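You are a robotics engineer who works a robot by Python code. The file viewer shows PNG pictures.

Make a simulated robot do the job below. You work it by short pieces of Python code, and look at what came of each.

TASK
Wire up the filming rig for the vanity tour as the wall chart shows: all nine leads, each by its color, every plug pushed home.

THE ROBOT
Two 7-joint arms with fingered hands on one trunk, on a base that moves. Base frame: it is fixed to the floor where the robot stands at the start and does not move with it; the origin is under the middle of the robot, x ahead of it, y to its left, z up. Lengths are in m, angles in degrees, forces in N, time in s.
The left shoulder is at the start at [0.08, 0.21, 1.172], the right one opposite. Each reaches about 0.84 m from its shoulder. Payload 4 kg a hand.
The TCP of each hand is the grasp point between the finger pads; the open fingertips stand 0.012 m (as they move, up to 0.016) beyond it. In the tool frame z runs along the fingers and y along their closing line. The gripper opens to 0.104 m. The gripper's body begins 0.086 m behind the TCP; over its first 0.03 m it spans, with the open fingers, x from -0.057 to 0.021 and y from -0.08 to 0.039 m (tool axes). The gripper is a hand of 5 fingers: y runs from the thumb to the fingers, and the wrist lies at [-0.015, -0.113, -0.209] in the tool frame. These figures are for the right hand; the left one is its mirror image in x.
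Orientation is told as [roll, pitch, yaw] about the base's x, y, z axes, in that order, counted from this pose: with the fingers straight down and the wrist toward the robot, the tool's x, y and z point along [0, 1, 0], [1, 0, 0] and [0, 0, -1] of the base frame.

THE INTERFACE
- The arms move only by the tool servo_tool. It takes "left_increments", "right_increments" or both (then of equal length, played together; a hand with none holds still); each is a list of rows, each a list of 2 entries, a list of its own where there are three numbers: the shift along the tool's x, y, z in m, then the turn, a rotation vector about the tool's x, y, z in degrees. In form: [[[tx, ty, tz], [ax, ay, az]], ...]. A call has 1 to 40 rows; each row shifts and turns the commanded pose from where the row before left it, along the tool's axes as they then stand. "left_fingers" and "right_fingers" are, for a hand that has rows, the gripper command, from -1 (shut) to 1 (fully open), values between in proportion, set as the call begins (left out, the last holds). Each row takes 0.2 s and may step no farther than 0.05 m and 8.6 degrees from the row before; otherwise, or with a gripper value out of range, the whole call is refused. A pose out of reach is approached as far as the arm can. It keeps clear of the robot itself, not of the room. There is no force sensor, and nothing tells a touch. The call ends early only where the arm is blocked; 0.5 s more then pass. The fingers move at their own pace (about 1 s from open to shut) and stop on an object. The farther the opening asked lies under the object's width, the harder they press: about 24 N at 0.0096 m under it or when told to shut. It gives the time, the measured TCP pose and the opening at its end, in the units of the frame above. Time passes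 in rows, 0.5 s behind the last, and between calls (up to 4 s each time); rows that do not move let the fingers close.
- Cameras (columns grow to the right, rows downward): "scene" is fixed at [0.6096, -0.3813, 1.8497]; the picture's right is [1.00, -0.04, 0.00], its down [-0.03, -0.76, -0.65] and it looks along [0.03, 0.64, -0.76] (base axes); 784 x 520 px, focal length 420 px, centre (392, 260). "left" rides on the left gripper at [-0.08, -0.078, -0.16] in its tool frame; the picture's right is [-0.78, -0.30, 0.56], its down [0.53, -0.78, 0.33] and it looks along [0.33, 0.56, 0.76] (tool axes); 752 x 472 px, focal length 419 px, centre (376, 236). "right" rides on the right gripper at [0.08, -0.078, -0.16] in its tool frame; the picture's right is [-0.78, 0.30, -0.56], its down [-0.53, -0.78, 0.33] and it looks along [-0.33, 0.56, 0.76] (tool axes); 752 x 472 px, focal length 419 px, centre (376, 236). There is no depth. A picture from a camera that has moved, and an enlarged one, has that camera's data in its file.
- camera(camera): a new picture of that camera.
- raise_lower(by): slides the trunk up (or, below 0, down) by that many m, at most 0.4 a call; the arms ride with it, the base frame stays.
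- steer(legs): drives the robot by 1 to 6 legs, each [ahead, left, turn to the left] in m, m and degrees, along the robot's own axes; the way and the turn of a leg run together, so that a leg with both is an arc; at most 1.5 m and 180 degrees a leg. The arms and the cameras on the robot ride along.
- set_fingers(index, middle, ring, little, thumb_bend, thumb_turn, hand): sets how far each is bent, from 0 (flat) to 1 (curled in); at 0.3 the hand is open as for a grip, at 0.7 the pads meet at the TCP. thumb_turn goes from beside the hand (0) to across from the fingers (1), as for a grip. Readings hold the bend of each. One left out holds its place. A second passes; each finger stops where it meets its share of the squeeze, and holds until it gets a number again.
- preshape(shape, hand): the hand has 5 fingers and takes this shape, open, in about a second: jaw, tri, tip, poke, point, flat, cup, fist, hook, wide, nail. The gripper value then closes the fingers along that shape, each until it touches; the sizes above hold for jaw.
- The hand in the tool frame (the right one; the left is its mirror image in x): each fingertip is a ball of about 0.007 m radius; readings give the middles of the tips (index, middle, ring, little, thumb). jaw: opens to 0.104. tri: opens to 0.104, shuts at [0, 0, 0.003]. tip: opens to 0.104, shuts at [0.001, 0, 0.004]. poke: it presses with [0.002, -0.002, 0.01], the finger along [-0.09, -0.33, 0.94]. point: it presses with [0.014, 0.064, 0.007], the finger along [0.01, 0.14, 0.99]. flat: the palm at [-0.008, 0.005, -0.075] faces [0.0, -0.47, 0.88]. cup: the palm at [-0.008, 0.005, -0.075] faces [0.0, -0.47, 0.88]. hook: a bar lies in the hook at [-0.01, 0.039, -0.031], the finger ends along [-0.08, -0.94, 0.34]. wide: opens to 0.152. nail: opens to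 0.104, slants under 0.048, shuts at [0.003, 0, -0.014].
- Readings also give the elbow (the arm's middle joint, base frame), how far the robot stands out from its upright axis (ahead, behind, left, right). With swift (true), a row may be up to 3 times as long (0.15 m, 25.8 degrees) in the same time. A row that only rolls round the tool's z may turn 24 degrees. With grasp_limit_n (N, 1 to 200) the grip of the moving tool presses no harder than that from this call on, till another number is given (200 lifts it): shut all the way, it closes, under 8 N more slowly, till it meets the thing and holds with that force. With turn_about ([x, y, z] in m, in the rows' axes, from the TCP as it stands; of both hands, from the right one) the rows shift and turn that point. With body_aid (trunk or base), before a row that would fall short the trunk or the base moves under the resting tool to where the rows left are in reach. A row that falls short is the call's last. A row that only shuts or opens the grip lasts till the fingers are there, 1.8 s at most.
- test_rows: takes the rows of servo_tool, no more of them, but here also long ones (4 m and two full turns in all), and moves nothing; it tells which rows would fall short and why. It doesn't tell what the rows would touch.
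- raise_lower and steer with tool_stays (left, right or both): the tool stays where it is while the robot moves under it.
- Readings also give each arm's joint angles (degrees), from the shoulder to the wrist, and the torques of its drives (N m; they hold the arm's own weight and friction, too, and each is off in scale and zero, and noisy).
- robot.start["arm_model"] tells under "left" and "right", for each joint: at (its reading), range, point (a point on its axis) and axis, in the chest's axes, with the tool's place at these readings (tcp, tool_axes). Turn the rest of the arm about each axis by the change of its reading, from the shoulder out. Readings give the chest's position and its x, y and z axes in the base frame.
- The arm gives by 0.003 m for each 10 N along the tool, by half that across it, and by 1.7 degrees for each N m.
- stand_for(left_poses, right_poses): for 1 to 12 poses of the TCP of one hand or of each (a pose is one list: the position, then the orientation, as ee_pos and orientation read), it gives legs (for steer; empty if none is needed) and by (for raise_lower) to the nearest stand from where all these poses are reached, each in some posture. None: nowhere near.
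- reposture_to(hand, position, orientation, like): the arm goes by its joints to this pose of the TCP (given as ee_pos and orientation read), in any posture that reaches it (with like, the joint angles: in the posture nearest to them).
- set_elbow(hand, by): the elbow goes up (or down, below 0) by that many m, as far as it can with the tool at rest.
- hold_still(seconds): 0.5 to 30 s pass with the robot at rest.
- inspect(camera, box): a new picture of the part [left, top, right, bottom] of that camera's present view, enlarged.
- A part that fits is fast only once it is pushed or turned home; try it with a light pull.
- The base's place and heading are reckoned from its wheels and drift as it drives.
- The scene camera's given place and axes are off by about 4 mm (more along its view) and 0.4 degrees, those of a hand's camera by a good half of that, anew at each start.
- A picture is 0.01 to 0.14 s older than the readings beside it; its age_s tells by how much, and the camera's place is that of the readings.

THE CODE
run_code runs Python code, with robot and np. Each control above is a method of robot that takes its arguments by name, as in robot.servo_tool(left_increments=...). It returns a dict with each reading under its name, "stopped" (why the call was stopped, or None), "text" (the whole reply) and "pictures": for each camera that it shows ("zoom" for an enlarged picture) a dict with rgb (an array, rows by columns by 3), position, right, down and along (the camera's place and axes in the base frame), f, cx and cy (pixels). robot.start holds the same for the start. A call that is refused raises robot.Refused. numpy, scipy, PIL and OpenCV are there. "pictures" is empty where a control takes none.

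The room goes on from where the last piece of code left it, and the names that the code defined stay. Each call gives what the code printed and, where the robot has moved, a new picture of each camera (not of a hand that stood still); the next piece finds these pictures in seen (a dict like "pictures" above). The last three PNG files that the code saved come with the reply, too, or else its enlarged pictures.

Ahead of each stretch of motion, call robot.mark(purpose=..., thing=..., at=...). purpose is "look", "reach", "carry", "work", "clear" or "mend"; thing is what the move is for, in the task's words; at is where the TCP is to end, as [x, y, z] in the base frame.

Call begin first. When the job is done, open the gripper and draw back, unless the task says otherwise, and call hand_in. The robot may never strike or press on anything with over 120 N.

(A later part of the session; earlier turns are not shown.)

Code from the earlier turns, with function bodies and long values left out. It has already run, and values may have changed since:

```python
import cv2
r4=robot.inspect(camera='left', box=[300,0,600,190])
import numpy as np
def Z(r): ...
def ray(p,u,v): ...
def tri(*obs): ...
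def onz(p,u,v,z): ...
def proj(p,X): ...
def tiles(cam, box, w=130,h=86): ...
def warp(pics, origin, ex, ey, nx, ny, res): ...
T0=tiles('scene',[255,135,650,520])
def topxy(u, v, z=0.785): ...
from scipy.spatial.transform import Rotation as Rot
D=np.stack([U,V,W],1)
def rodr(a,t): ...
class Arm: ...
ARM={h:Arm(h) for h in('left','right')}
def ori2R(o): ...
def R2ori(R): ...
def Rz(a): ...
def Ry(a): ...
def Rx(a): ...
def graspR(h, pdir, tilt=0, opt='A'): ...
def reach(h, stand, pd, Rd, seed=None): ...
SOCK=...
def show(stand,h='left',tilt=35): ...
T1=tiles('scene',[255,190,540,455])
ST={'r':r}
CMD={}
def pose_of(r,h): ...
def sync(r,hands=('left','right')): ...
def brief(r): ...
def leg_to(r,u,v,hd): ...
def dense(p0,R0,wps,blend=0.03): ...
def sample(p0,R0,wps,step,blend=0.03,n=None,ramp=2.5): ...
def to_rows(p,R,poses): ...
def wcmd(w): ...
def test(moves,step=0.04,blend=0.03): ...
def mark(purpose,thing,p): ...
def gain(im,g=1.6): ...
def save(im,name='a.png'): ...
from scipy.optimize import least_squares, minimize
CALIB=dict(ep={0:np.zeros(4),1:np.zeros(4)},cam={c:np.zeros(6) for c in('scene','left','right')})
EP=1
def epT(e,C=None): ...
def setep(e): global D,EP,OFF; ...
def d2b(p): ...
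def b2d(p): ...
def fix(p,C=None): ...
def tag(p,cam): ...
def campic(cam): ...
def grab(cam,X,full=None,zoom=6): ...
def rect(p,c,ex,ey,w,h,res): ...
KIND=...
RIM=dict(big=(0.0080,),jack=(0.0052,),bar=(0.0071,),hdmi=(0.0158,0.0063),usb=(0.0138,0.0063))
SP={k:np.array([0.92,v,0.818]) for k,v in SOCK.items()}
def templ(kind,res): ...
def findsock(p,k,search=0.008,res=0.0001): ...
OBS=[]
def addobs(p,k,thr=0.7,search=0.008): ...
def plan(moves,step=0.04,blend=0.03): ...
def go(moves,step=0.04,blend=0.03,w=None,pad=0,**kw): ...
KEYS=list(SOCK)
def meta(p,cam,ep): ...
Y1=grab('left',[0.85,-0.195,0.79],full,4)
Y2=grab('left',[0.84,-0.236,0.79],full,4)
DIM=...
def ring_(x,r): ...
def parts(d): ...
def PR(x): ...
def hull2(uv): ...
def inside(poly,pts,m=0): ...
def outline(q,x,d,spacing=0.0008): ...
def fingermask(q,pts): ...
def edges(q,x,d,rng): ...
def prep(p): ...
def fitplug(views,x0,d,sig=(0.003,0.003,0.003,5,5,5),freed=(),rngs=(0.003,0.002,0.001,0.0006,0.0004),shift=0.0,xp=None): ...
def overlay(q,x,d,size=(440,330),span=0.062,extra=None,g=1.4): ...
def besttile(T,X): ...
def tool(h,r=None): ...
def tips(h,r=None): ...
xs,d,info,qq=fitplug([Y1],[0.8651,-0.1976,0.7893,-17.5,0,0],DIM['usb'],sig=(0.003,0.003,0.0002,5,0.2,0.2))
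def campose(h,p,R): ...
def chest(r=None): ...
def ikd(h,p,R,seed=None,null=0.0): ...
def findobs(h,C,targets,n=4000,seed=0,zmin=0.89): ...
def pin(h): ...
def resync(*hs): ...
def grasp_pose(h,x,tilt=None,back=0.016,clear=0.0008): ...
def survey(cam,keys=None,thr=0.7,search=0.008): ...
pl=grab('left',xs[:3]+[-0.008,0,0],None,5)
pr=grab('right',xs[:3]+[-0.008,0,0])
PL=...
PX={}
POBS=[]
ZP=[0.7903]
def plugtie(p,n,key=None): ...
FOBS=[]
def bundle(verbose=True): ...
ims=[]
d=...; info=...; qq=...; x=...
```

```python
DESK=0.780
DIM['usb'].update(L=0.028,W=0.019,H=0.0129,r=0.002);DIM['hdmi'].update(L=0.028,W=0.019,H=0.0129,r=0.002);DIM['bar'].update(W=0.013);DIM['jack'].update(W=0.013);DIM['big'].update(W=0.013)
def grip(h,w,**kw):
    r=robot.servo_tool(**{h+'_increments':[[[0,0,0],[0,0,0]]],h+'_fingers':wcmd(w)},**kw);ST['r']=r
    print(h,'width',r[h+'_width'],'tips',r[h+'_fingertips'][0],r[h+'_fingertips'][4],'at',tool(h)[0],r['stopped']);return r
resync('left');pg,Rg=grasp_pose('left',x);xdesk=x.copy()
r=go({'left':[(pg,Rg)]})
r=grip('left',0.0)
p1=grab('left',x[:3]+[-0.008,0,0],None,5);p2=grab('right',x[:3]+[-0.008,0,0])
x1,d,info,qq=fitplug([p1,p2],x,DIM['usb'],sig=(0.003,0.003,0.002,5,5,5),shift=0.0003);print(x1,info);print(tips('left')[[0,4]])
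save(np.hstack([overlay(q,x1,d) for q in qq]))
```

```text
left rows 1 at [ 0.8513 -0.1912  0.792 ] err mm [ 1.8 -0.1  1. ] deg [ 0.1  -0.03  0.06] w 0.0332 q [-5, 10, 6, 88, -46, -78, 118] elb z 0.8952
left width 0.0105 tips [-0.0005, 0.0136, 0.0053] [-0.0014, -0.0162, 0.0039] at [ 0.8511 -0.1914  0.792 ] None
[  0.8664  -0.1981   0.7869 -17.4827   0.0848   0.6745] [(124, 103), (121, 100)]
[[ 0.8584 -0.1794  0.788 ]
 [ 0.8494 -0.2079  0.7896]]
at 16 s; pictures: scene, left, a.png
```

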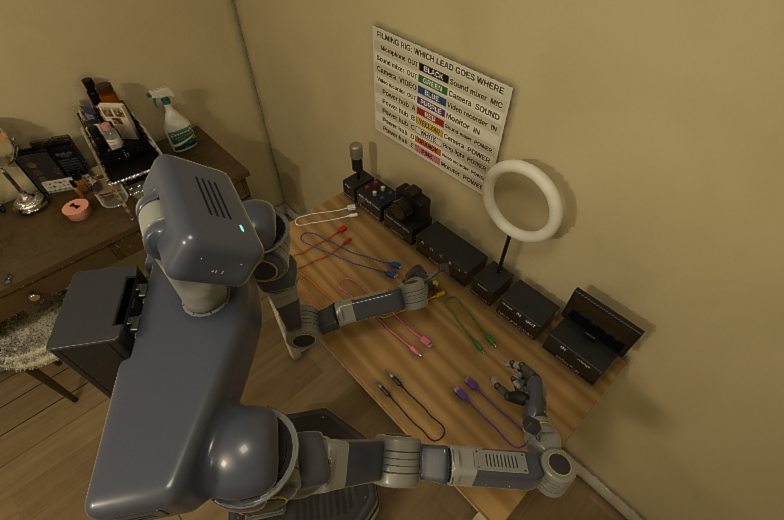

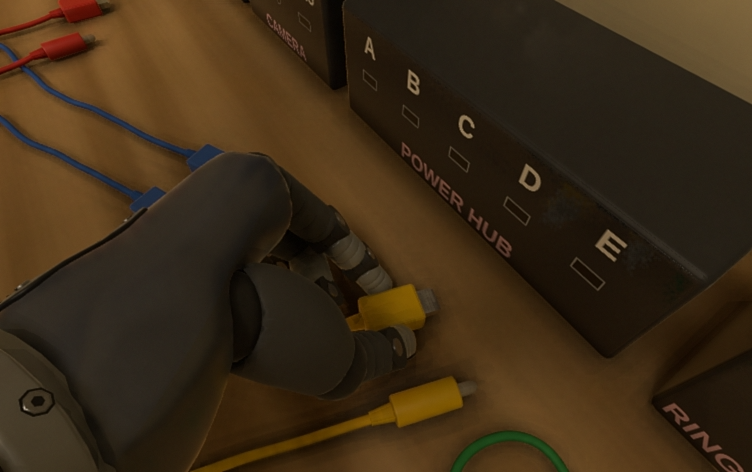

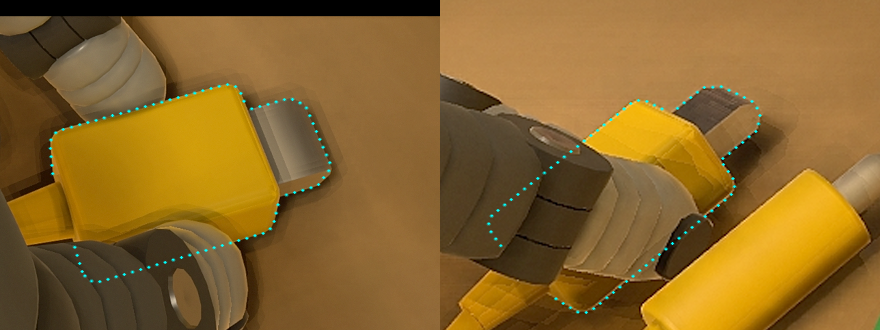

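```python
_SP=np.array([[np.cos(a)*np.cos(b),np.sin(a)*np.cos(b),np.sin(b)] for a in np.linspace(0,2*np.pi,12,endpoint=False) for b in np.radians([-60,-30,0,30,60])])
def occl(h):
    p,R=tool(h);t=tips(h)[4];d=R@np.array([0,-0.55,-0.83])
    return [np.vstack([t+0.0088*_SP,t+0.016*d+0.0115*_SP]),np.vstack([t+0.016*d+0.0115*_SP,t+0.05*d+0.017*_SP])]
def x2T(x): return x[:3].copy(),PR(x)
def T2x(p,R):
    y,pi,ro=Rot.from_matrix(R).as_euler('ZYX',degrees=True);return np.r_[p,y,-pi,ro]
HOLD={}
def sethold(h,x,kind):
    p,R=tool(h);HOLD[h]=(R.T@(x[:3]-p),R.T@PR(x),kind)
def held(h):
    p,R=tool(h);t,M,_=HOLD[h];return T2x(p+R@t,R@M)
def tool_for(h,x):
    t,M,kind=HOLD[h];R=PR(x)@M.T;return x[:3]-R@t,R
def rimpts(k):
    s=RIM[KIND[k]]
    if len(s)==1: return SP[k]+ring_(0,s[0]/2)
    return SP[k]+np.array([[0,a*s[0]/2,b*s[1]/2] for a,b in((1,1),(1,-1),(-1,-1),(-1,1))])
def other(h): return 'right' if h=='left' else 'left'
def measure(h,k=None,cams=None,sig=(0.002,0.002,0.002,4,6,4),rngs=(0.002,0.0015,0.001,0.0006,0.0004),x0=None,show=True,reg=True):
    x0=held(h) if x0 is None else x0;kind=HOLD[h][2];d=DIM[kind];vs=[]
    for c in cams or(h,other(h)):
        p=grab(c,x0[:3]+PR(x0)@[(d['tl']-d['L'])/2+0.005,0,0],None,(4 if kind=='big' else 4.6) if c==h else 6)
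        if p is None:continue
        p['occ']=occl(h)
        if k and reg:
            # shift the picture so that the socket's rim falls on its model place
            off,sc,_=findsock(p,k,0.0025 if c==h else 0.005);q=fix(p)
            if sc>0.6:
                duv=proj(q,SP[k]+off)-proj(q,SP[k]);p['cx']+=duv[0];p['cy']+=duv[1]
            print('  ',c,'rim',None if off is None else (off[1:]*1000).round(2),round(sc,2))
        vs.append(p)
    x,_,info,qq=fitplug(vs,x0,d,sig=sig,rngs=rngs,shift=0.00008)
    sethold(h,x,kind);ST['x']=x;ST['qq']=qq
    s='plug '+str(x.round(4))+' '+str(info)+' moved in hand mm/deg '+str(np.r_[(x-x0)[:3]*1000,(x-x0)[3:]].round(1))
    if k:
        tip=x[:3]+PR(x)@[d['tl'],0,0];s+='\n  tip - socket mm '+str(((tip-SP[k])*1000).round(2))+' body gap '+str(round((SP[k][0]-x[0])*1000,2))
    print(s)
    if show: save(np.hstack([overlay(q,x,d,(520,390),0.075 if kind=='big' else 0.062,[rimpts(k)] if k else None,1.7) for q in qq]))
    return x
def at_socket(h,k,gap,roll=None):
    kind=HOLD[h][2];x=np.r_[SP[k]-[DIM[kind]['tl']+gap,0,0],0,0,0.]
    if 'H' not in DIM[kind]:
        p,R=tool_for(h,x);y=R[:,1]*np.sign(-R[1,1])   # round plug: keep the closing line level
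        x[5]=np.degrees(np.arctan2(y[2],-y[1]))
    return x
sethold('left',x1,'usb');resync('left')
pt,Rt=tool_for('left',at_socket('left','B',0.005));p0,R0_=tool('left')
mark('carry','yellow lead, flat plug to power hub B',pt)
r=go({'left':[(p0+[0,0,0.03],R0_),(pt-[0.02,0,0],Rt),(pt,Rt)]},step=0.025,blend=0.02,pad=1)
x=measure('left','B')
```

```text
left rows 9 at [ 0.8886 -0.1132  0.8244] err mm [-0.9  0.9 -0.4] deg [ 0.07 -0.09 -0.38] w 0.0142 q [1, 20, 12, 83, -50, -85, 118] elb z 0.9044
   left rim [-2.05  1.84] 0.93
   right rim [-0.02 -0.01] 0.86
plug [ 0.9061 -0.1131  0.819  -0.119   0.2096 -1.4965] [(92, 80), (61, 57)] moved in hand mm/deg [ 0.9  2.  -0.3  0.3  0.1 -1.6]
  tip - socket mm [-4.93  2.74 -0.61] body gap 13.93
at 18 s; pictures: scene, left, a.png
```

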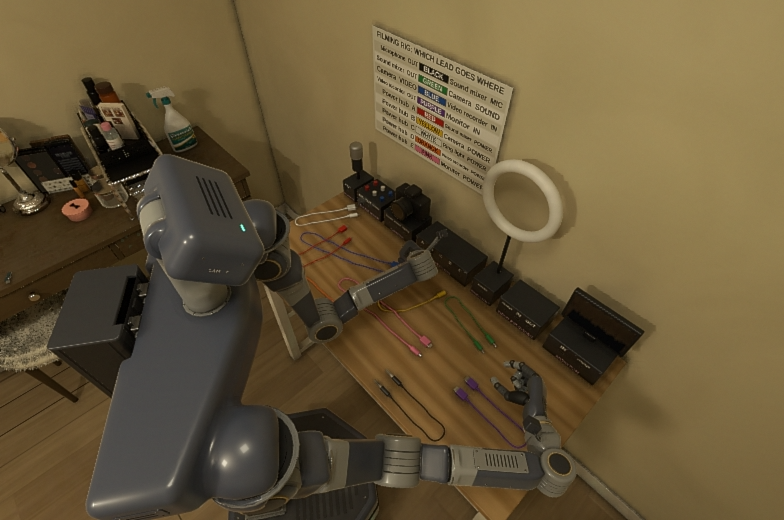

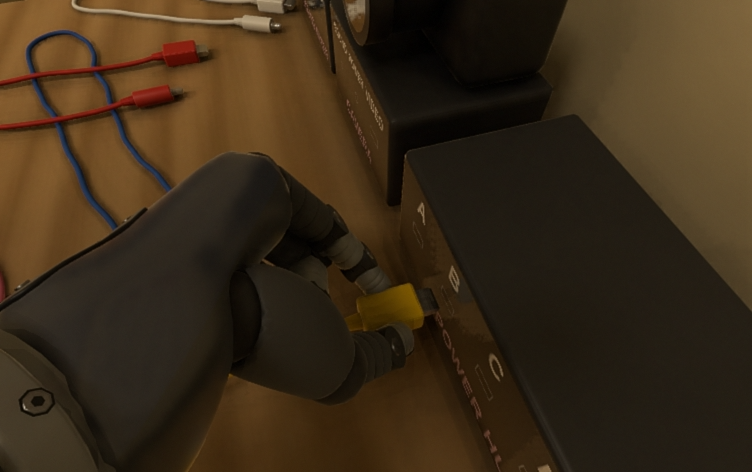

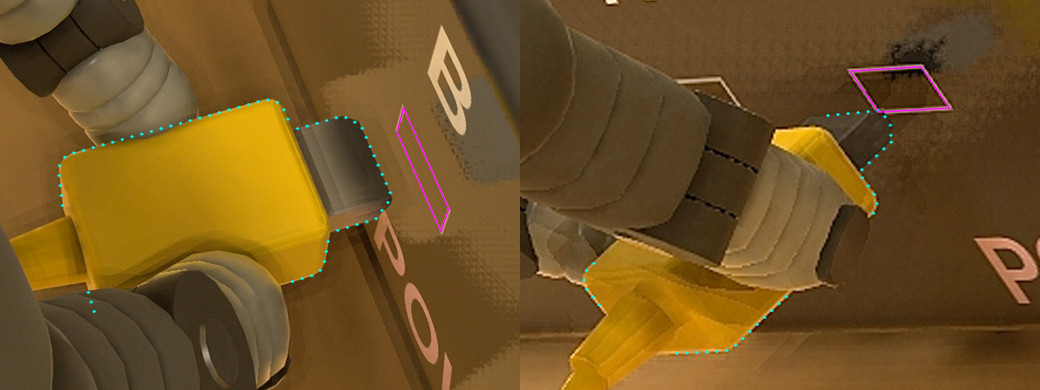

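```python
c=robot.camera(camera='left');print({k:c[k] for k in c if k in('clock','left_ee_pos','left_orientation','left_width','left_fingertips')});print(ST['r']['left_ee_pos'],ST['r']['left_orientation'])
x=measure('left','B')
n=len(OBS);survey('left',['camVID','A','B','C','D'],thr=0.6);del OBS[n:]
```

```text
{}
[0.7466, 0.4931, 0.8243] [-35.0, 0.6, 130.7]
   left rim [-2.05  1.84] 0.93
   right rim [-0.02 -0.01] 0.86
plug [ 0.9061 -0.1131  0.819  -0.0836  0.1843 -1.4869] [(92, 77), (61, 59)] moved in hand mm/deg [ 0.  0. -0.  0. -0.  0.]
  tip - socket mm [-4.93  2.75 -0.63] body gap 13.93
left [('camVID', [-3.54, 1.41], 0.96), ('A', [-2.58, 1.71], 0.94), ('B', [-2.05, 1.82], 0.91), ('C', [-1.45, 1.98], 0.92)]
at 18 s; pictures: a.png
```

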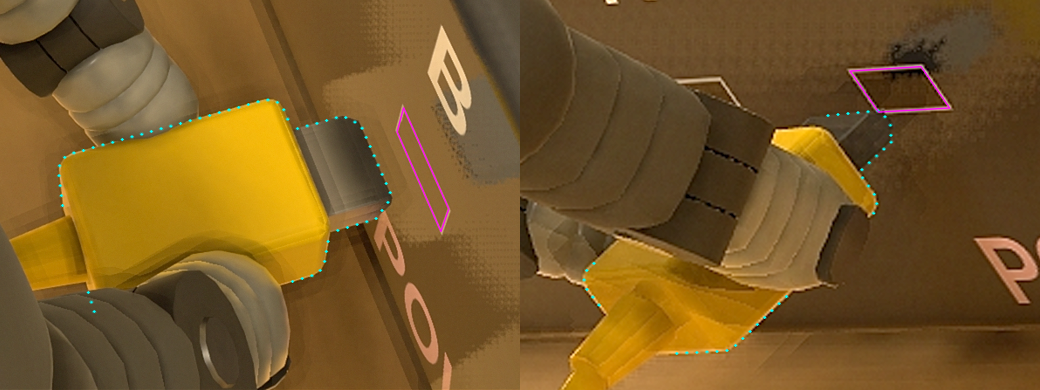

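```python
def cmdd(h): return b2d(CMD[h][0]),D.T@CMD[h][1]
def nudge_pose(h,x,xt):
    # commanded tool pose that takes the plug from measured x to xt
    pm,Rm=tool(h);p,R=cmdd(h);dR=PR(xt)@PR(x).T
    return p+(xt[:3]+dR@(pm-x[:3])-pm),dR@R
def target(h,k,gap,x=None):
    x=ST['x'] if x is None else x;kind=HOLD[h][2];xt=np.r_[SP[k]-[DIM[kind]['tl']+gap,0,0],0,0,0.]
    if 'H' not in DIM[kind]:xt[5]=x[5]
    return xt
mark('work','yellow lead, flat plug into power hub B',pt+[0.014,0,0])
p,R=nudge_pose('left',x,target('left','B',0.0015))
r=go({'left':[(p,R)]},pad=2)
x=measure('left','B')
```

```text
left rows 1 at [ 0.8912 -0.1174  0.8242] err mm [-1.7 -0.4 -1.3] deg [-0.01 -0.37 -0.47] w 0.0142 q [1, 21, 11, 81, -51, -85, 119] elb z 0.9049
   left rim [-0.9   0.51] 0.84
   right rim [-0.24  0.06] 0.71
plug [ 0.9087 -0.1164  0.8194 -0.276   0.3351 -0.2681] [(95, 81), (55, 52)] moved in hand mm/deg [-0.   0.7  0.5 -0.2  0.  -0.2]
  tip - socket mm [-2.31 -0.55 -0.22] body gap 11.31
at 19 s; pictures: scene, left, a.png
```

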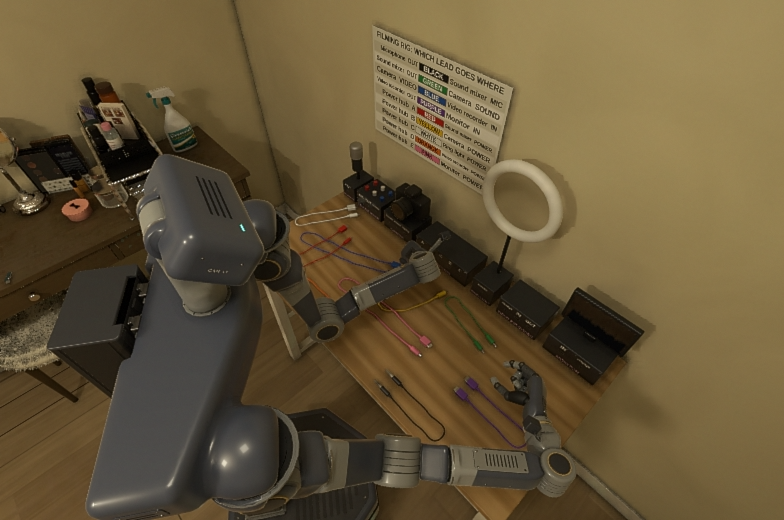

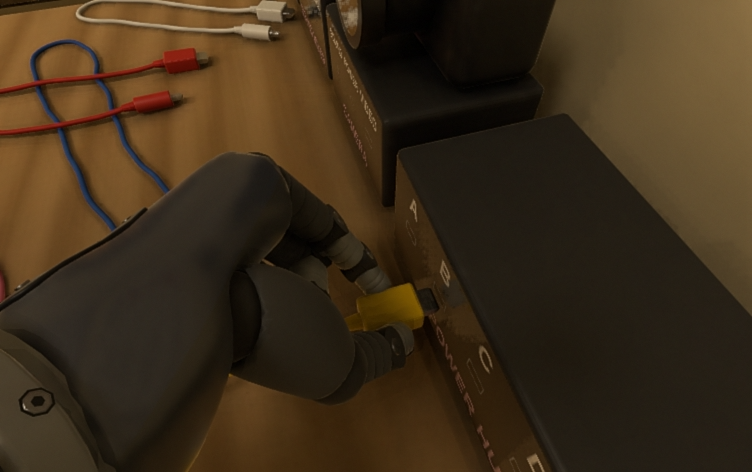

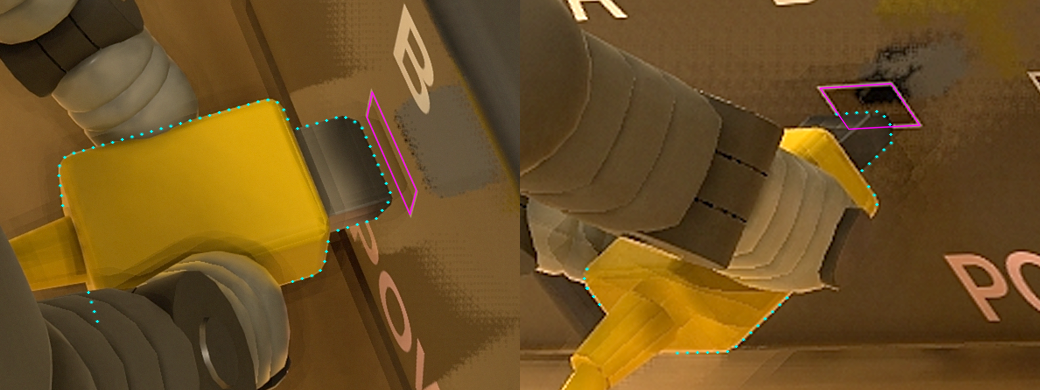

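```python
tq0=np.array(ST['r']['left_joint torques'])
p,R=nudge_pose('left',x,target('left','B',0.0008));p2=p+[0.0008+0.009+0.0012,0,0]
r=go({'left':[(p,R),(p2,R)]},step=0.003,blend=0.0005,pad=1)
print(np.array(r['left_joint torques'])-tq0)
x=measure('left','B')
```

```text
left rows 8 at [ 0.9006 -0.1155  0.8268] err mm [-4.8  1.1  1. ] deg [ 0.02  0.1  -0.14] w 0.0135 q [2, 23, 11, 78, -52, -85, 119] elb z 0.9103
[ 0.27  3.49 -0.61  0.4  -0.04  1.9   0.2 ]
   left rim [-0.48  1.18] 0.38
   right rim None 0
plug [ 0.9152 -0.1176  0.825  -2.8661  1.6924 -1.2126] [(93, 48), (55, 31)] moved in hand mm/deg [-2.9 -3.3  3.2 -3.2  2.2 -1.2]
  tip - socket mm [ 4.15 -2.18  5.56] body gap 4.84
at 21 s; pictures: scene, left, a.png
```

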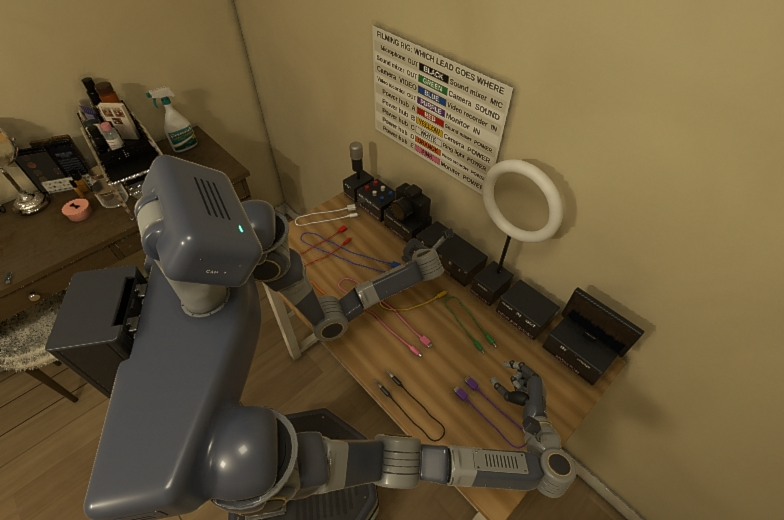

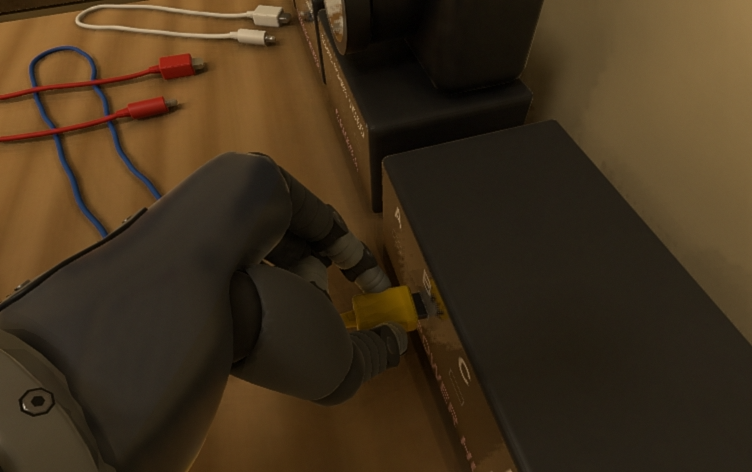

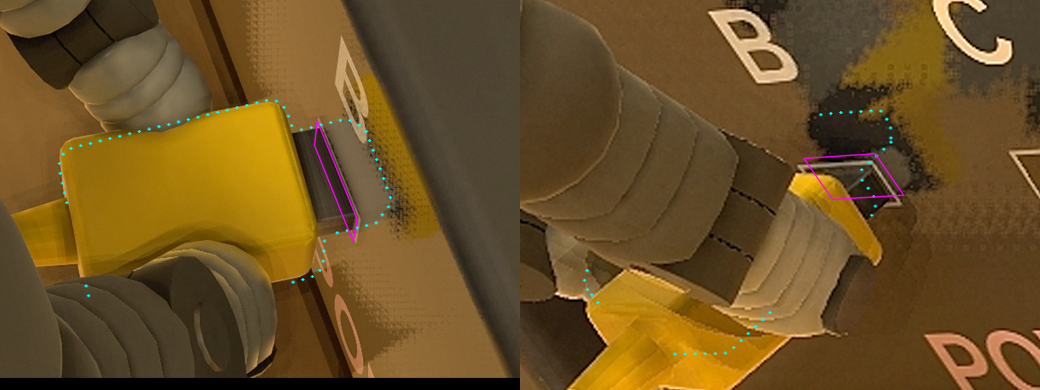

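```python
def force(h,dtq):
    pc,Rc=chest();p,R,Ps,As=ARM[h].fk(np.radians(ST['r'][h+'_joint angles']));J=np.cross(As,p-Ps)
    wg=np.array([1,1,1.5,1.5,4,4,4]);return Rc@np.linalg.lstsq(J*wg[:,None],dtq*wg,rcond=None)[0]
print('F',force('left',np.array(r['left_joint torques'])-tq0), r['left_fingertips'],r['left_orientation'],r['right_ee_pos'],r['chest position'],r['chest axes'])
n=len(OBS);survey('right',['camVID','C','D','E','ring','monPWR'],thr=0.6);survey('left',['camVID','A','C','D'],thr=0.5);del OBS[n:]
x=measure('left','B',x0=np.r_[0.915,-0.1155,0.8195,0,0,0],sig=(0.002,0.001,0.001,3,5,3))
```

```text
F [ 9.8298 -0.6794 -0.6833] [[0.0001, 0.0143, 0.0046], [0.0075, -0.0027, -0.0591], [0.0251, -0.0038, -0.0659], [0.0374, -0.0054, -0.0706], [0.0011, -0.0143, 0.0009]] [-34.3, -1.1, 131.3] [0.8859, 0.0427, 0.924] [0.3188, -0.017, 1.1955] [[0.989, 0.1479, -0.0015], [-0.1479, 0.989, 0.0005], [0.0016, -0.0003, 1.0]]
right [('C', [1.66, -1.23], 0.87), ('D', [1.6, -1.24], 0.88), ('E', [1.56, -1.26], 0.88), ('ring', [1.23, -1.3], 0.87), ('monPWR', [0.66, -1.43], 0.88)]
left [('camVID', [-0.55, 1.3], 0.96), ('A', [-0.5, 1.29], 0.89), ('C', [-0.51, 1.26], 0.94)]
   left rim [-0.47  1.18] 0.38
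   right rim None 0
plug [ 0.9152 -0.1148  0.8192 -5.5987 -0.3166  3.1796] [(94, 68), (75, 40)] moved in hand mm/deg [ 0.2  0.7 -0.3 -5.6 -0.3  3.2]
  tip - socket mm [ 4.19  0.19 -0.57] body gap 4.77
at 21 s; pictures: a.png
```

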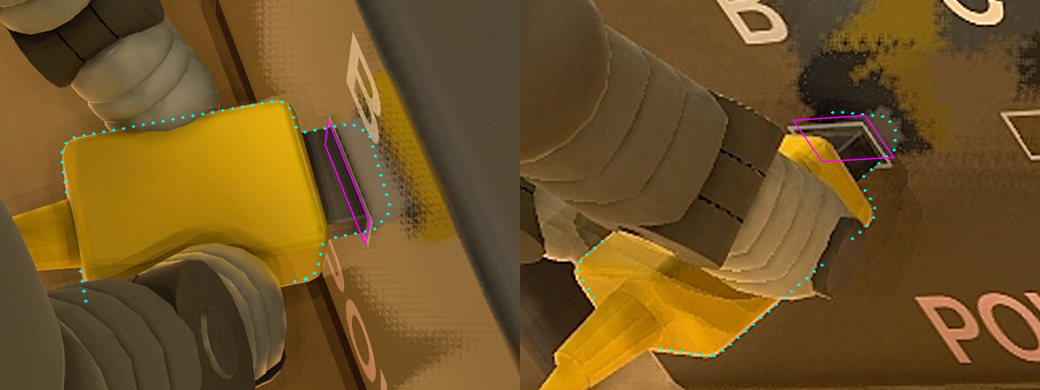

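```python
def regcam(p,k,h):
    # pixel shift of this camera's picture, found from the free sockets beside k
    c=p['cam'];full=campic(c);ds=[]
    for kk in sorted([a for a in SOCK if a!=k and a not in USED],key=lambda a:abs(SOCK[a]-SOCK[k]))[:4]:
        g=grab(c,SP[kk],full)
        if g is None:continue
        off,sc,_=findsock(g,kk,0.005)
        if sc>0.75:
            q=fix(g);ds.append((proj(q,SP[kk]+off)-proj(q,SP[kk]))/q['f'])
        if len(ds)>=2:break
    return np.mean(ds,0) if ds else None
USED=set()
def measure(h,k=None,cams=None,sig=(0.002,0.002,0.002,4,6,4),rngs=(0.002,0.0015,0.001,0.0006,0.0004),x0=None,show=True,inside_=False,name='a.png'):
    x0=held(h) if x0 is None else x0;kind=HOLD[h][2];d=dict(DIM[kind]);vs=[];msg=''
    for c in cams or(h,other(h)):
        p=grab(c,x0[:3]+PR(x0)@[(d['tl']-d['L'])/2+0.005,0,0],None,(3.6 if kind=='big' else 4.4) if c==h else 6)
        if p is None:continue
        p['occ']=occl(h)
        if k:
            off,sc,_=(None,0,0) if inside_ else findsock(p,k,0.004 if c==h else 0.005);q=fix(p)
            duv=(proj(q,SP[k]+off)-proj(q,SP[k]))/q['f'] if sc>0.68 else regcam(p,k,h)
            if duv is not None:p['cx']+=duv[0]*p['f'];p['cy']+=duv[1]*p['f']
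            msg+=' %s reg %s mm (%.2f)'%(c,None if duv is None else (duv*np.linalg.norm(SP[k]-q['position'])*1000).round(1),sc)
            if inside_: p['occ']=p['occ']+[SP[k]+np.array([[a,b,cc] for a in(-0.0003,0.035) for b in(-0.009,0.009) for cc in(-0.004,0.004)])]
        vs.append(p)
    x,_,info,qq=fitplug(vs,x0,d,sig=sig,rngs=rngs,shift=0.00008)
    sethold(h,x,kind);ST['x']=x;ST['qq']=qq
    s=msg+'\nplug '+str(x.round(4))+' '+str(info)+' vs guess '+str(np.r_[(x-x0)[:3]*1000,(x-x0)[3:]].round(1))
    if k:
        tip=x[:3]+PR(x)@[d['tl'],0,0];s+='\n  tip - socket mm '+str(((tip-SP[k])*1000).round(2))+' body gap '+str(round((SP[k][0]-x[0])*1000,2))
    print(s)
    if show: save(np.hstack([overlay(q,x,d,(480,340),0.08 if kind=='big' else 0.062,[rimpts(k)] if k else None,1.7) for q in qq]),name)
    return x
p,R=nudge_pose('left',x,target('left','B',-0.0042-0.003))
r=go({'left':[(p,R)]},step=0.009,pad=1)
print('F',force('left',np.array(r['left_joint torques'])-tq0), r['left_fingertips'][0],r['left_fingertips'][4])
x=measure('left','B',x0=np.r_[0.9175,-0.116,0.8195,0,0,0],sig=(0.003,0.001,0.001,3,5,3),inside_=True,rngs=(0.003,0.002,0.001,0.0006,0.0004))
```

```text
left rows 7 at [ 0.9044 -0.1174  0.8255] err mm [-4.1  1.2 -0.9] deg [-0.02  0.28 -0.36] w 0.0132 q [2, 27, 13, 75, -51, -88, 123] elb z 0.9183
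F [ 9.6299 -0.8596 -0.6951] [-0.0014, 0.0139, 0.0039] [-0.0004, -0.0145, 0.003]
 left reg [0.1 0.4] mm (0.00) right reg [-0.5  1.1] mm (0.00)
plug [ 0.9196 -0.1158  0.8194  3.5958 -1.4956 -1.5123] [(52, 41), (45, 45)] vs guess [ 2.1  0.2 -0.1  3.6 -1.5 -1.5]
  tip - socket mm [ 8.54  0.66 -0.52] body gap 0.44
at 22 s; pictures: scene, left, a.png
```

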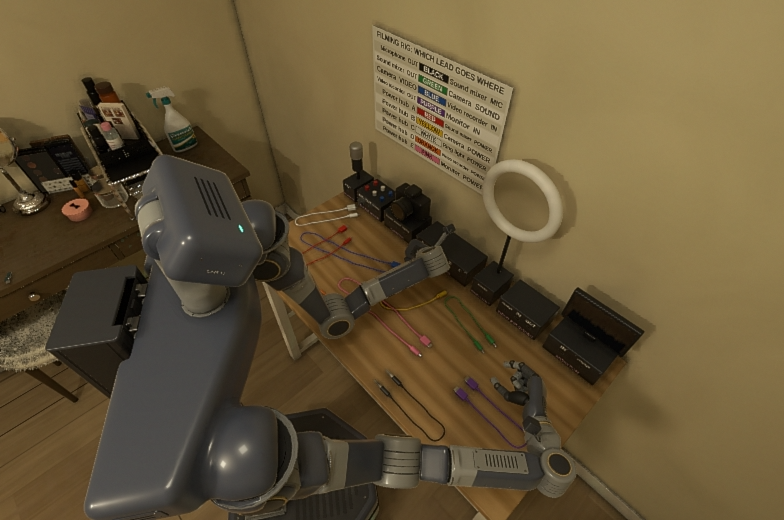

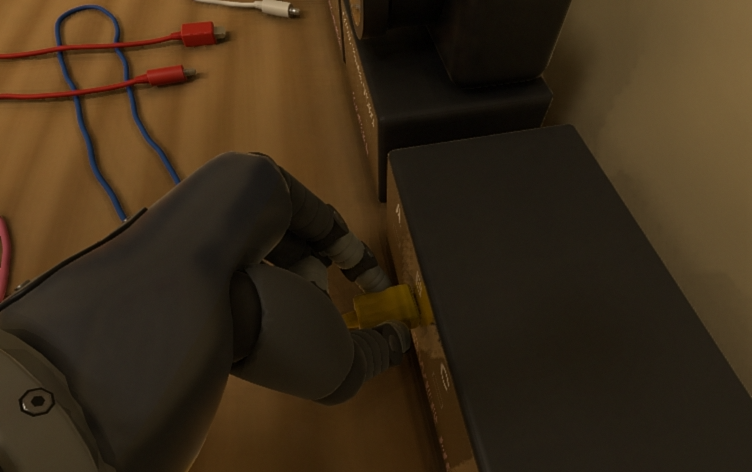

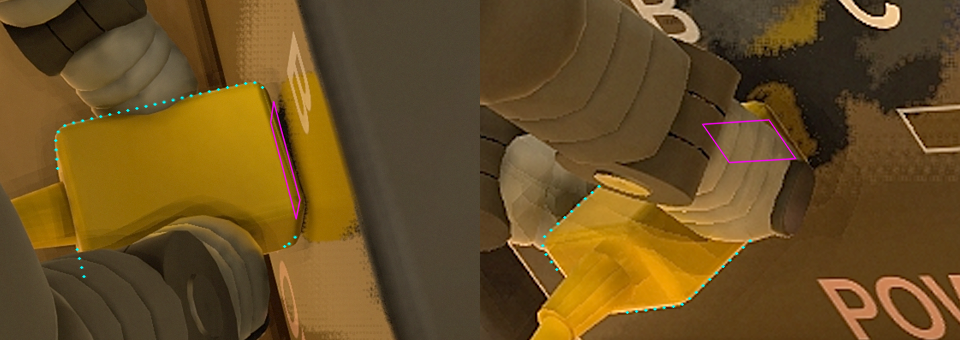

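```python
def seat_measure(h,k,**kw):
    x0=np.r_[SP[k]-[0.0005,0,0],0,0,0 if 'H' in DIM[HOLD[h][2]] else ST['x'][5]]
    return measure(h,k,x0=x0,sig=(0.003,0.0007,0.0007,3,3,3),inside_=True,rngs=(0.003,0.002,0.001,0.0006,0.0004),**kw)
def F(h): return force(h,np.array(ST['r'][h+'_joint torques'])-tq0).round(1)
xt=target('left','B',-0.009);xt[4:]=x[4:]*0.5
p,R=nudge_pose('left',x,xt)
r=go({'left':[(p,R)]},step=0.012,pad=1);print('F',F('left'))
x=seat_measure('left','B',name='a.png')
r=go({'left':[(p-[0.006,0,0],R)]},step=0.004,pad=1);print('F',F('left'))
x=seat_measure('left','B',name='b.png')
```

```text
left rows 5 at [ 0.9043 -0.1168  0.8251] err mm [-4.5  1.1 -1.4] deg [-0.02  0.16  0.08] w 0.0133 q [2, 25, 12, 77, -51, -85, 121] elb z 0.9143
F [10.1 -0.6 -0.8]
 left reg [-0.2 -0.2] mm (0.00) right reg [-0.5  1.1] mm (0.00)
plug [ 0.9199 -0.1159  0.8195  1.8948 -0.7081 -1.6262] [(50, 37), (43, 41)] vs guess [ 0.4  0.  -0.2  1.9 -0.7 -1.6]
  tip - socket mm [ 8.91  0.34 -0.31] body gap 0.09
left rows 2 at [ 0.9028 -0.1178  0.8249] err mm [ 0.1  0.1 -1.6] deg [-0.11  0.06 -0.21] w 0.0133 q [1, 24, 12, 78, -50, -85, 121] elb z 0.9138
F [-0.5 -0.3  1.5]
 left reg [0.3 1.5] mm (0.00) right reg [-0.2 -0.2] mm (0.00)
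plug [ 0.9198 -0.1161  0.8196  3.2625 -0.5298 -2.8139] [(49, 39), (48, 45)] vs guess [ 0.3 -0.2 -0.1  3.3 -0.5 -2.8]
  tip - socket mm [ 8.82  0.34 -0.18] body gap 0.17
at 25 s; pictures: scene, left, a.png, b.png
```

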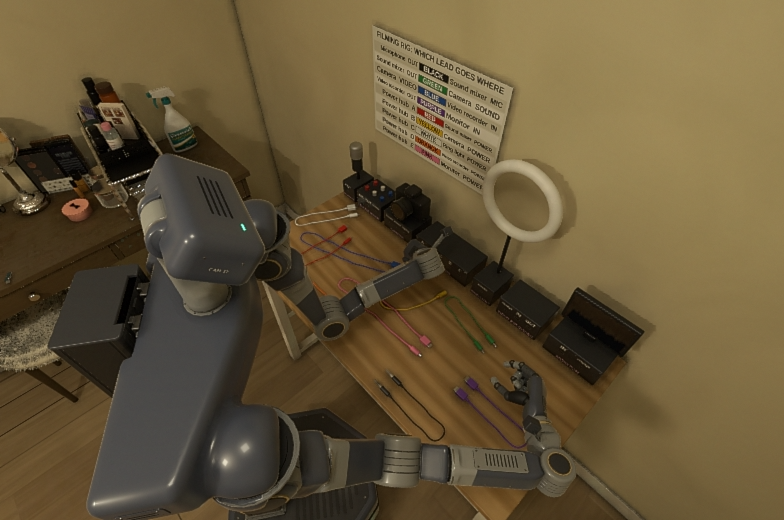

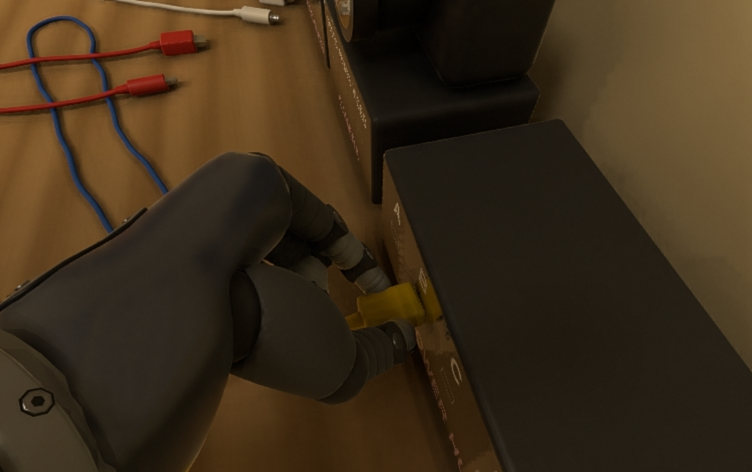

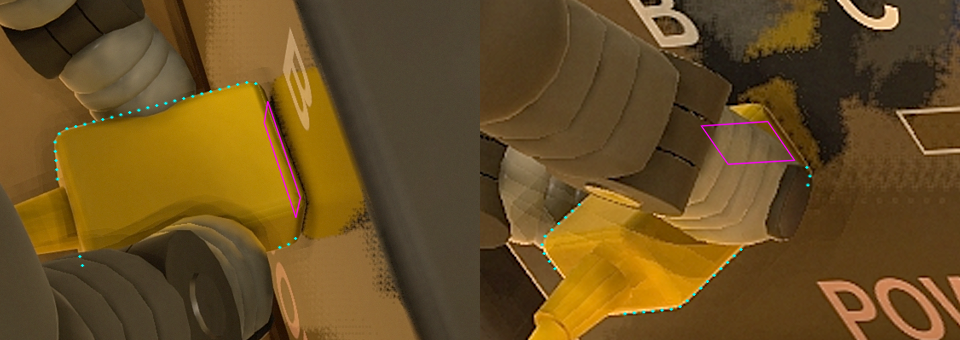

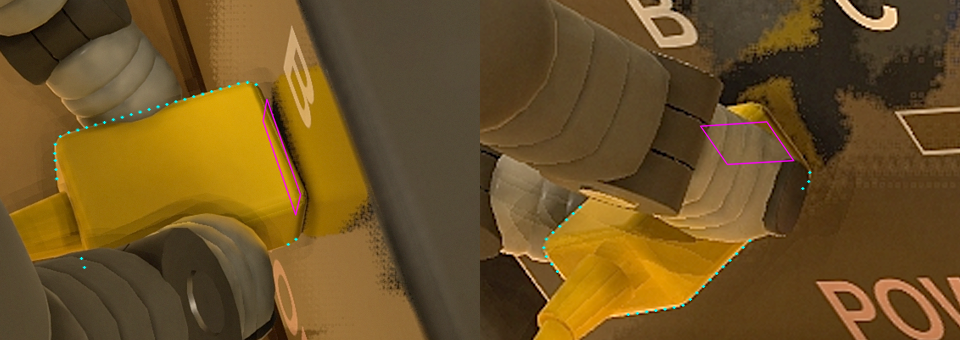

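```python
r=go({'left':[(p-[0.008,0,0],R)]},step=0.004,pad=1);print('F',F('left'))
x=seat_measure('left','B',name='a.png')
```

```text
left rows 1 at [ 0.9023 -0.1179  0.8249] err mm [ 1.5  0.  -1.6] deg [-0.11  0.06 -0.31] w 0.0133 q [1, 23, 12, 79, -50, -85, 121] elb z 0.9144
F [-4.1 -0.1  2.6]
 left reg [0.7 0.4] mm (0.00) right reg [-0.2 -0.2] mm (0.00)
plug [ 0.9196 -0.116   0.8196  4.2586 -0.7803 -3.0609] [(51, 39), (45, 43)] vs guess [ 0.1 -0.1 -0.1  4.3 -0.8 -3.1]
  tip - socket mm [ 8.53  0.55 -0.2 ] body gap 0.45
at 26 s; pictures: scene, a.png
```

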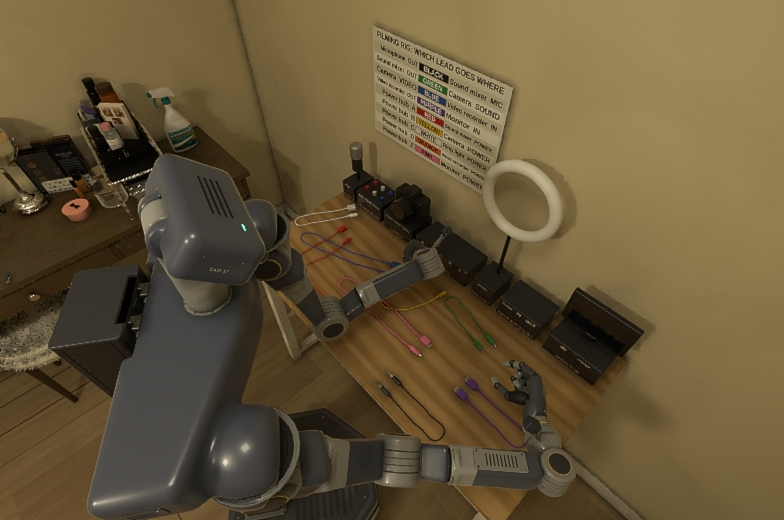

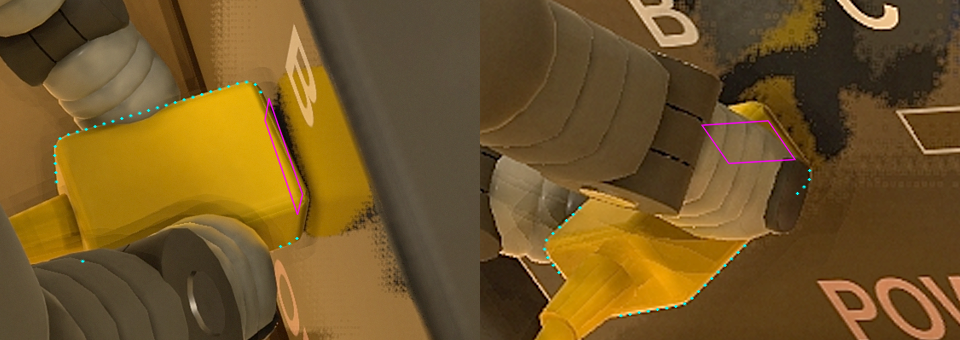

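```python
ZPL=0.7865
def refit(n,p,x0=None,big=False,tilt=0.01):
    x0=np.array(PX[n] if x0 is None else x0,float);x0[2]=ZPL
    x,d,info,qq=fitplug([p],x0,DIM[PL[n][0]],sig=(0.005,0.005,0.00001,8,tilt,tilt),rngs=((0.006,0.005) if big else ())+(0.004,0.003,0.002,0.001,0.0006,0.0004))
    return x,info,qq[0],d
for n in PL:
    p=besttile(T1+T0,PX[n][:3]);x0=PX[n].copy();q=fix(p)
    x0[:2]+=[0.003,0.003];PX[n],info,_,_=refit(n,p,x0,True);print(n,PX[n][[0,1,3]],info,end='; ')
print()
def release(h,k,thing,dU=0.003,w=None):
    p,R=cmdd(h);w=w or (0.029 if 'H' in DIM[HOLD[h][2]] else 0.025)
    mark('clear',thing,tool(h)[0]+[-0.02,0,0.04])
    r=go({h:[(p+[dU,0,0],R)]},step=0.005,w={h:w},pad=2);USED.add(k);HOLD.pop(h);return r
def approach(h,n,thing,via=(),up=0.035,w=None,tilt=None,step=0.04,lift=True):
    pg,Rg=grasp_pose(h,PX[n],tilt);p,R=tool(h);resync(h)
    w=w or (0.034 if 'H' in DIM[PL[n][0]] else 0.029)
    wp=([(p+[-0.012,0,0.028],R),(p+[-0.04,0,0.06],R)] if lift else [])+list(via)+[(pg+[0,0,up+0.035],Rg),(pg+[0,0,up],Rg)]
    mark('reach',thing,pg)
    return go({h:wp},w={h:w},step=step,blend=0.025)
def look(h,n,x0=None,big=False,name='a.png'):
    x0=PX[n] if x0 is None else x0
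    p=grab(h,np.r_[x0[:2],ZPL]+Rz(x0[3])@[-0.006,0,0],None,3.5);p['occ']=occl(h)
    x,info,q,d=refit(n,p,x0,big);print(n,x,info,'shift',((x-x0)[:2]*1000).round(1),round(x[3]-x0[3],1));PX[n]=x
    save(overlay(q,x,d,(480,340),0.085),name);return x
r=release('left','B','yellow lead, flat plug')
r=approach('left','blue1','blue lead, first plug')
x=look('left','blue1')
```

```text
whiteU [  0.9032   0.2523 -29.6503] [(122, 121)]; whiteB [  0.8827   0.2158 -29.4297] [(109, 109)]; redU [ 0.8112  0.1934 -0.2525] [(118, 117)]; redB [0.7869 0.1391 5.0308] [(100, 99)]; blue1 [  0.827   -0.0673 -64.9682] [(123, 119)]; blue2 [  0.7883  -0.0837 -67.2523] [(123, 115)]; yellowU [  0.8662  -0.1964 -17.2254] [(121, 119)]; yellowB [  0.8549  -0.2378 -17.8007] [(102, 102)]; green1 [   0.8265   -0.4526 -104.5669] [(116, 113)]; green2 [   0.7859   -0.442  -104.3654] [(116, 107)]; pinkU [  0.689   -0.3304 -87.465 ] [(124, 113)]; pinkB [  0.6467  -0.3301 -88.0743] [(106, 89)]; orangeU [  0.5887  -0.0833 -85.2196] [(117, 75)]; orangeB [  0.5466  -0.0871 -86.0019] [(99, 94)]; purple1 [ 0.6884 -0.4762 88.8244] [(130, 120)]; purple2 [ 0.6462 -0.4757 88.969 ] [(128, 119)]; black1 [ 0.5475 -0.3331 90.11  ] [(156, 156)]; black2 [ 0.5055 -0.3332 90.2332] [(155, 155)]; 
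left rows 1 at [ 0.9005 -0.1174  0.8267] err mm [-3.2  0.5  0.2] deg [-0.11  0.06 -0.31] w 0.028 q [2, 24, 12, 79, -50, -85, 121] elb z 0.9104
left rows 14 at [ 0.8209 -0.0522  0.825 ] err mm [ 1.4 -0.8 -1. ] deg [ 0.08 -0.18  0.16] w 0.0341 q [24, 1, 30, 104, 28, -63, 11] elb z 0.8949
blue1 [  0.8274  -0.0673   0.7865 -65.2662   0.0003  -0.    ] [(89, 83)] shift [ 0.4 -0. ] -0.3
at 30 s; pictures: scene, left, a.png
```

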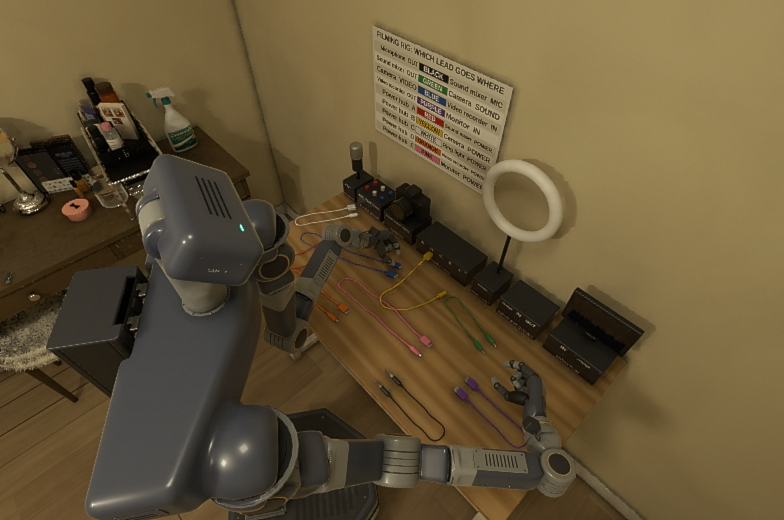

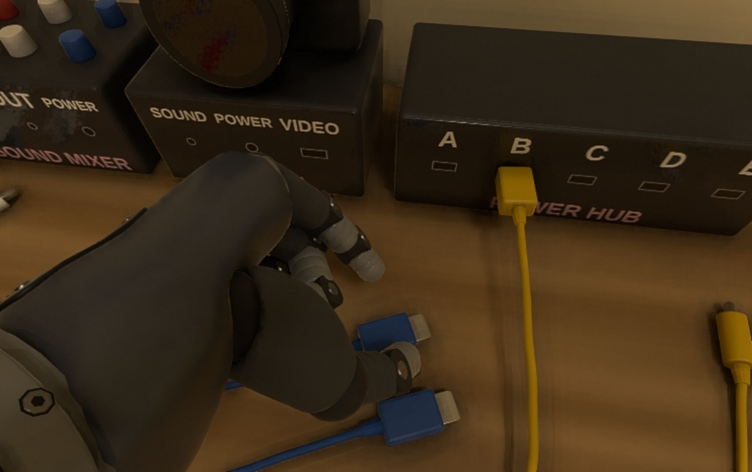

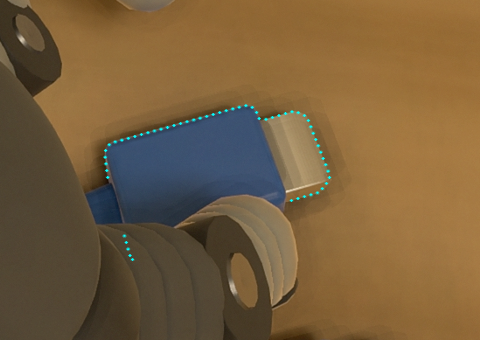

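```python
def check(k,kind=None,cams=('left','right','scene'),name='a.png',sv=True):
    kind=kind or KIND[k];d=DIM[kind];vs=[]
    for c in cams:
        p=grab(c,SP[k]-[0.012,0,0],None,6 if c!='left' else 4.5)
        if p is None:continue
        duv=regcam(p,k,None)
        if duv is not None:p['cx']+=duv[0]*p['f'];p['cy']+=duv[1]*p['f']
        p['occ']=[SP[k]+np.array([[a,b,cc] for a in(-0.0003,0.035) for b in(-0.009,0.009) for cc in(-0.004,0.004)])];vs.append(p)
    x,_,info,qq=fitplug(vs,np.r_[SP[k],0,0,0],d,sig=(0.003,0.0005,0.0005,3,3,3),shift=0.0002)
    print(k,'gap mm',round((SP[k][0]-x[0])*1000,2),'angles',x[3:].round(1),info)
    im=np.hstack([overlay(q,x,d,(360,270),0.062,None,1.7) for q in qq])
    if sv:save(im,name)
    return im
survey('left',[k for k in SOCK if k not in USED]);e=bundle()
check('B')
L1=campic('left');S1=campic('scene')
print(tri((fix(L1),214,8),(fix(S1),394.5,211.5)))
```

```text
left [('mixOUT', [-0.9, 0.85], 0.92), ('mixPWR', [-0.71, 0.73], 0.89), ('camSND', [-0.63, 0.56], 0.92), ('camPWR', [-0.62, 0.43], 0.86), ('camVID', [-0.51, 0.35], 0.92), ('A', [-0.4, 0.13], 0.92), ('C', [-0.37, -0.11], 0.91), ('D', [-0.32, -0.23], 0.92), ('E', [-0.26, -0.33], 0.91)]
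zs 0.8202643862709518 zplug 0.7866544355554457 chi 0.59
{0: [1.4, -6.2, 0.1, 6.1], 1: [-1.8, -4.2, -0.1, 4.6]} {'scene': [1.9, 3.1, -0.9, 3.0, 0.1, -8.2], 'left': [-0.8, 0.7, -2.6, -4.4, 3.5, -7.9], 'right': [-2.9, 1.7, 2.1, -4.7, -3.2, -2.2]}
rms mm {'scene': 0.126, 'left': 0.095, 'right': 0.085}
B gap mm 0.47 angles [ 3.6 -0.5 -1.7] [(78, 77), (81, 81), (77, 77)]
(array([0.8938, 0.0282, 0.921 ]), [0.003083701266268793, 0.0030837012662690163])
at 30 s; pictures: a.png
```

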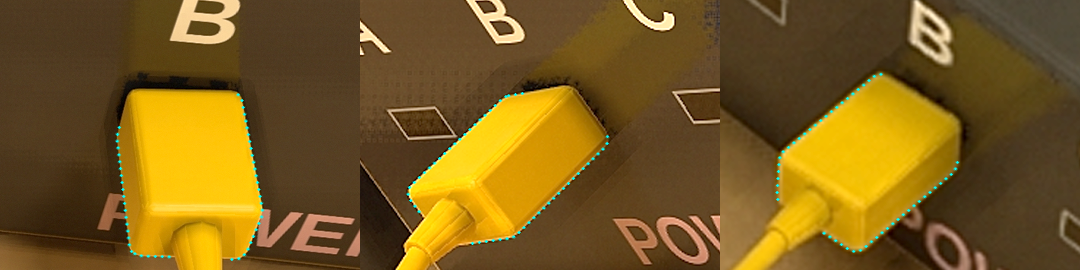

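```python
ps=grab('scene',[0.92,0.044,0.88],None,6);pr=grab('right',[0.92,0.044,0.88],None,5)
ims=[gain(rect(p,[0.92,0.044,0.88],[0,-1,0],[0,0,-1],0.16,0.16,0.0005),2.2) for p in(L1,ps,pr)]
save(np.hstack(ims))
```

```text
at 30 s; pictures: a.png
```

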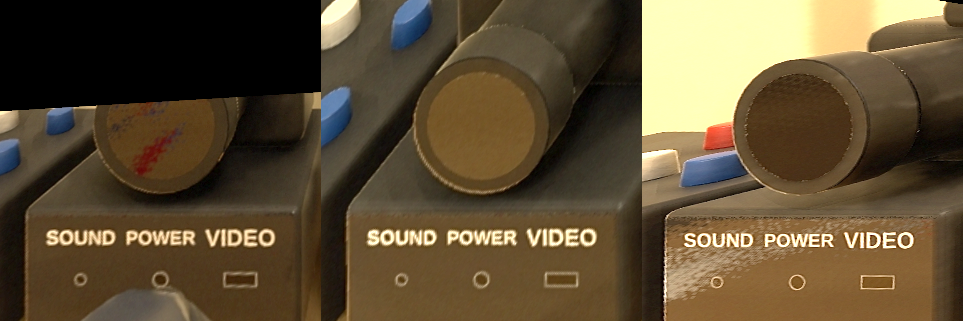

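```python
def pick(h,n,thing,tilt=None,back=0.0175):
    x=PX[n];pg,Rg=grasp_pose(h,x,tilt,back,0.0005);resync(h);mark('reach',thing,pg);p0,_=tool(h)
    go({h:[(np.r_[pg[:2],min(p0[2],pg[2]+0.018)],Rg),(pg,Rg)]},step=0.016,blend=0.008)
    grip(h,0.0);kind=PL[n][0];sethold(h,x,kind)
    return measure(h,None,cams=(h,),sig=(0.002,0.002,0.0004,4,1,1),rngs=(0.003,0.002,0.001,0.0006,0.0004),name='g.png')
def carry(h,k,thing,via=(),gap=0.005,step=0.03,up=0.035,back=0.022,meas=True):
    global tq0
    resync(h);pt,Rt=tool_for(h,at_socket(h,k,gap));p0,R0_=tool(h);mark('carry',thing,pt)
    r=go({h:([(p0+[0,0,up],R0_)] if up else [])+list(via)+[(pt-[back,0,-0.002],Rt),(pt,Rt)]},step=step,blend=0.02,pad=1)
    tq0=np.array(r[h+'_joint torques'])
    if meas:return measure(h,k,rngs=(0.003,0.002,0.0015,0.001,0.0006,0.0004))
DIM['hdmi'].update(tl=0.009,tw=0.014)
x=pick('left','blue1','blue lead, first plug')
print('ok' if 0.008<ST['r']['left_width']<0.022 else 'CHECK')
```

```text
left rows 5 at [ 0.8206 -0.0488  0.7923] err mm [1.3 1.1 1.6] deg [ 0.13 -0.27 -0.1 ] w 0.0346 q [24, -1, 30, 98, 31, -58, 7] elb z 0.8972
left width 0.0203 tips [-0.0002, 0.018, 0.0038] [-0.0019, -0.0202, 0.003] at [ 0.821  -0.0491  0.7926] None

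plug [  0.827   -0.0659   0.7872 -65.4213   0.2882   0.4483] [(99, 93)] vs guess [-0.4  1.5  0.7 -0.2  0.3  0.4]
ok
at 32 s; pictures: scene, left, g.png
```

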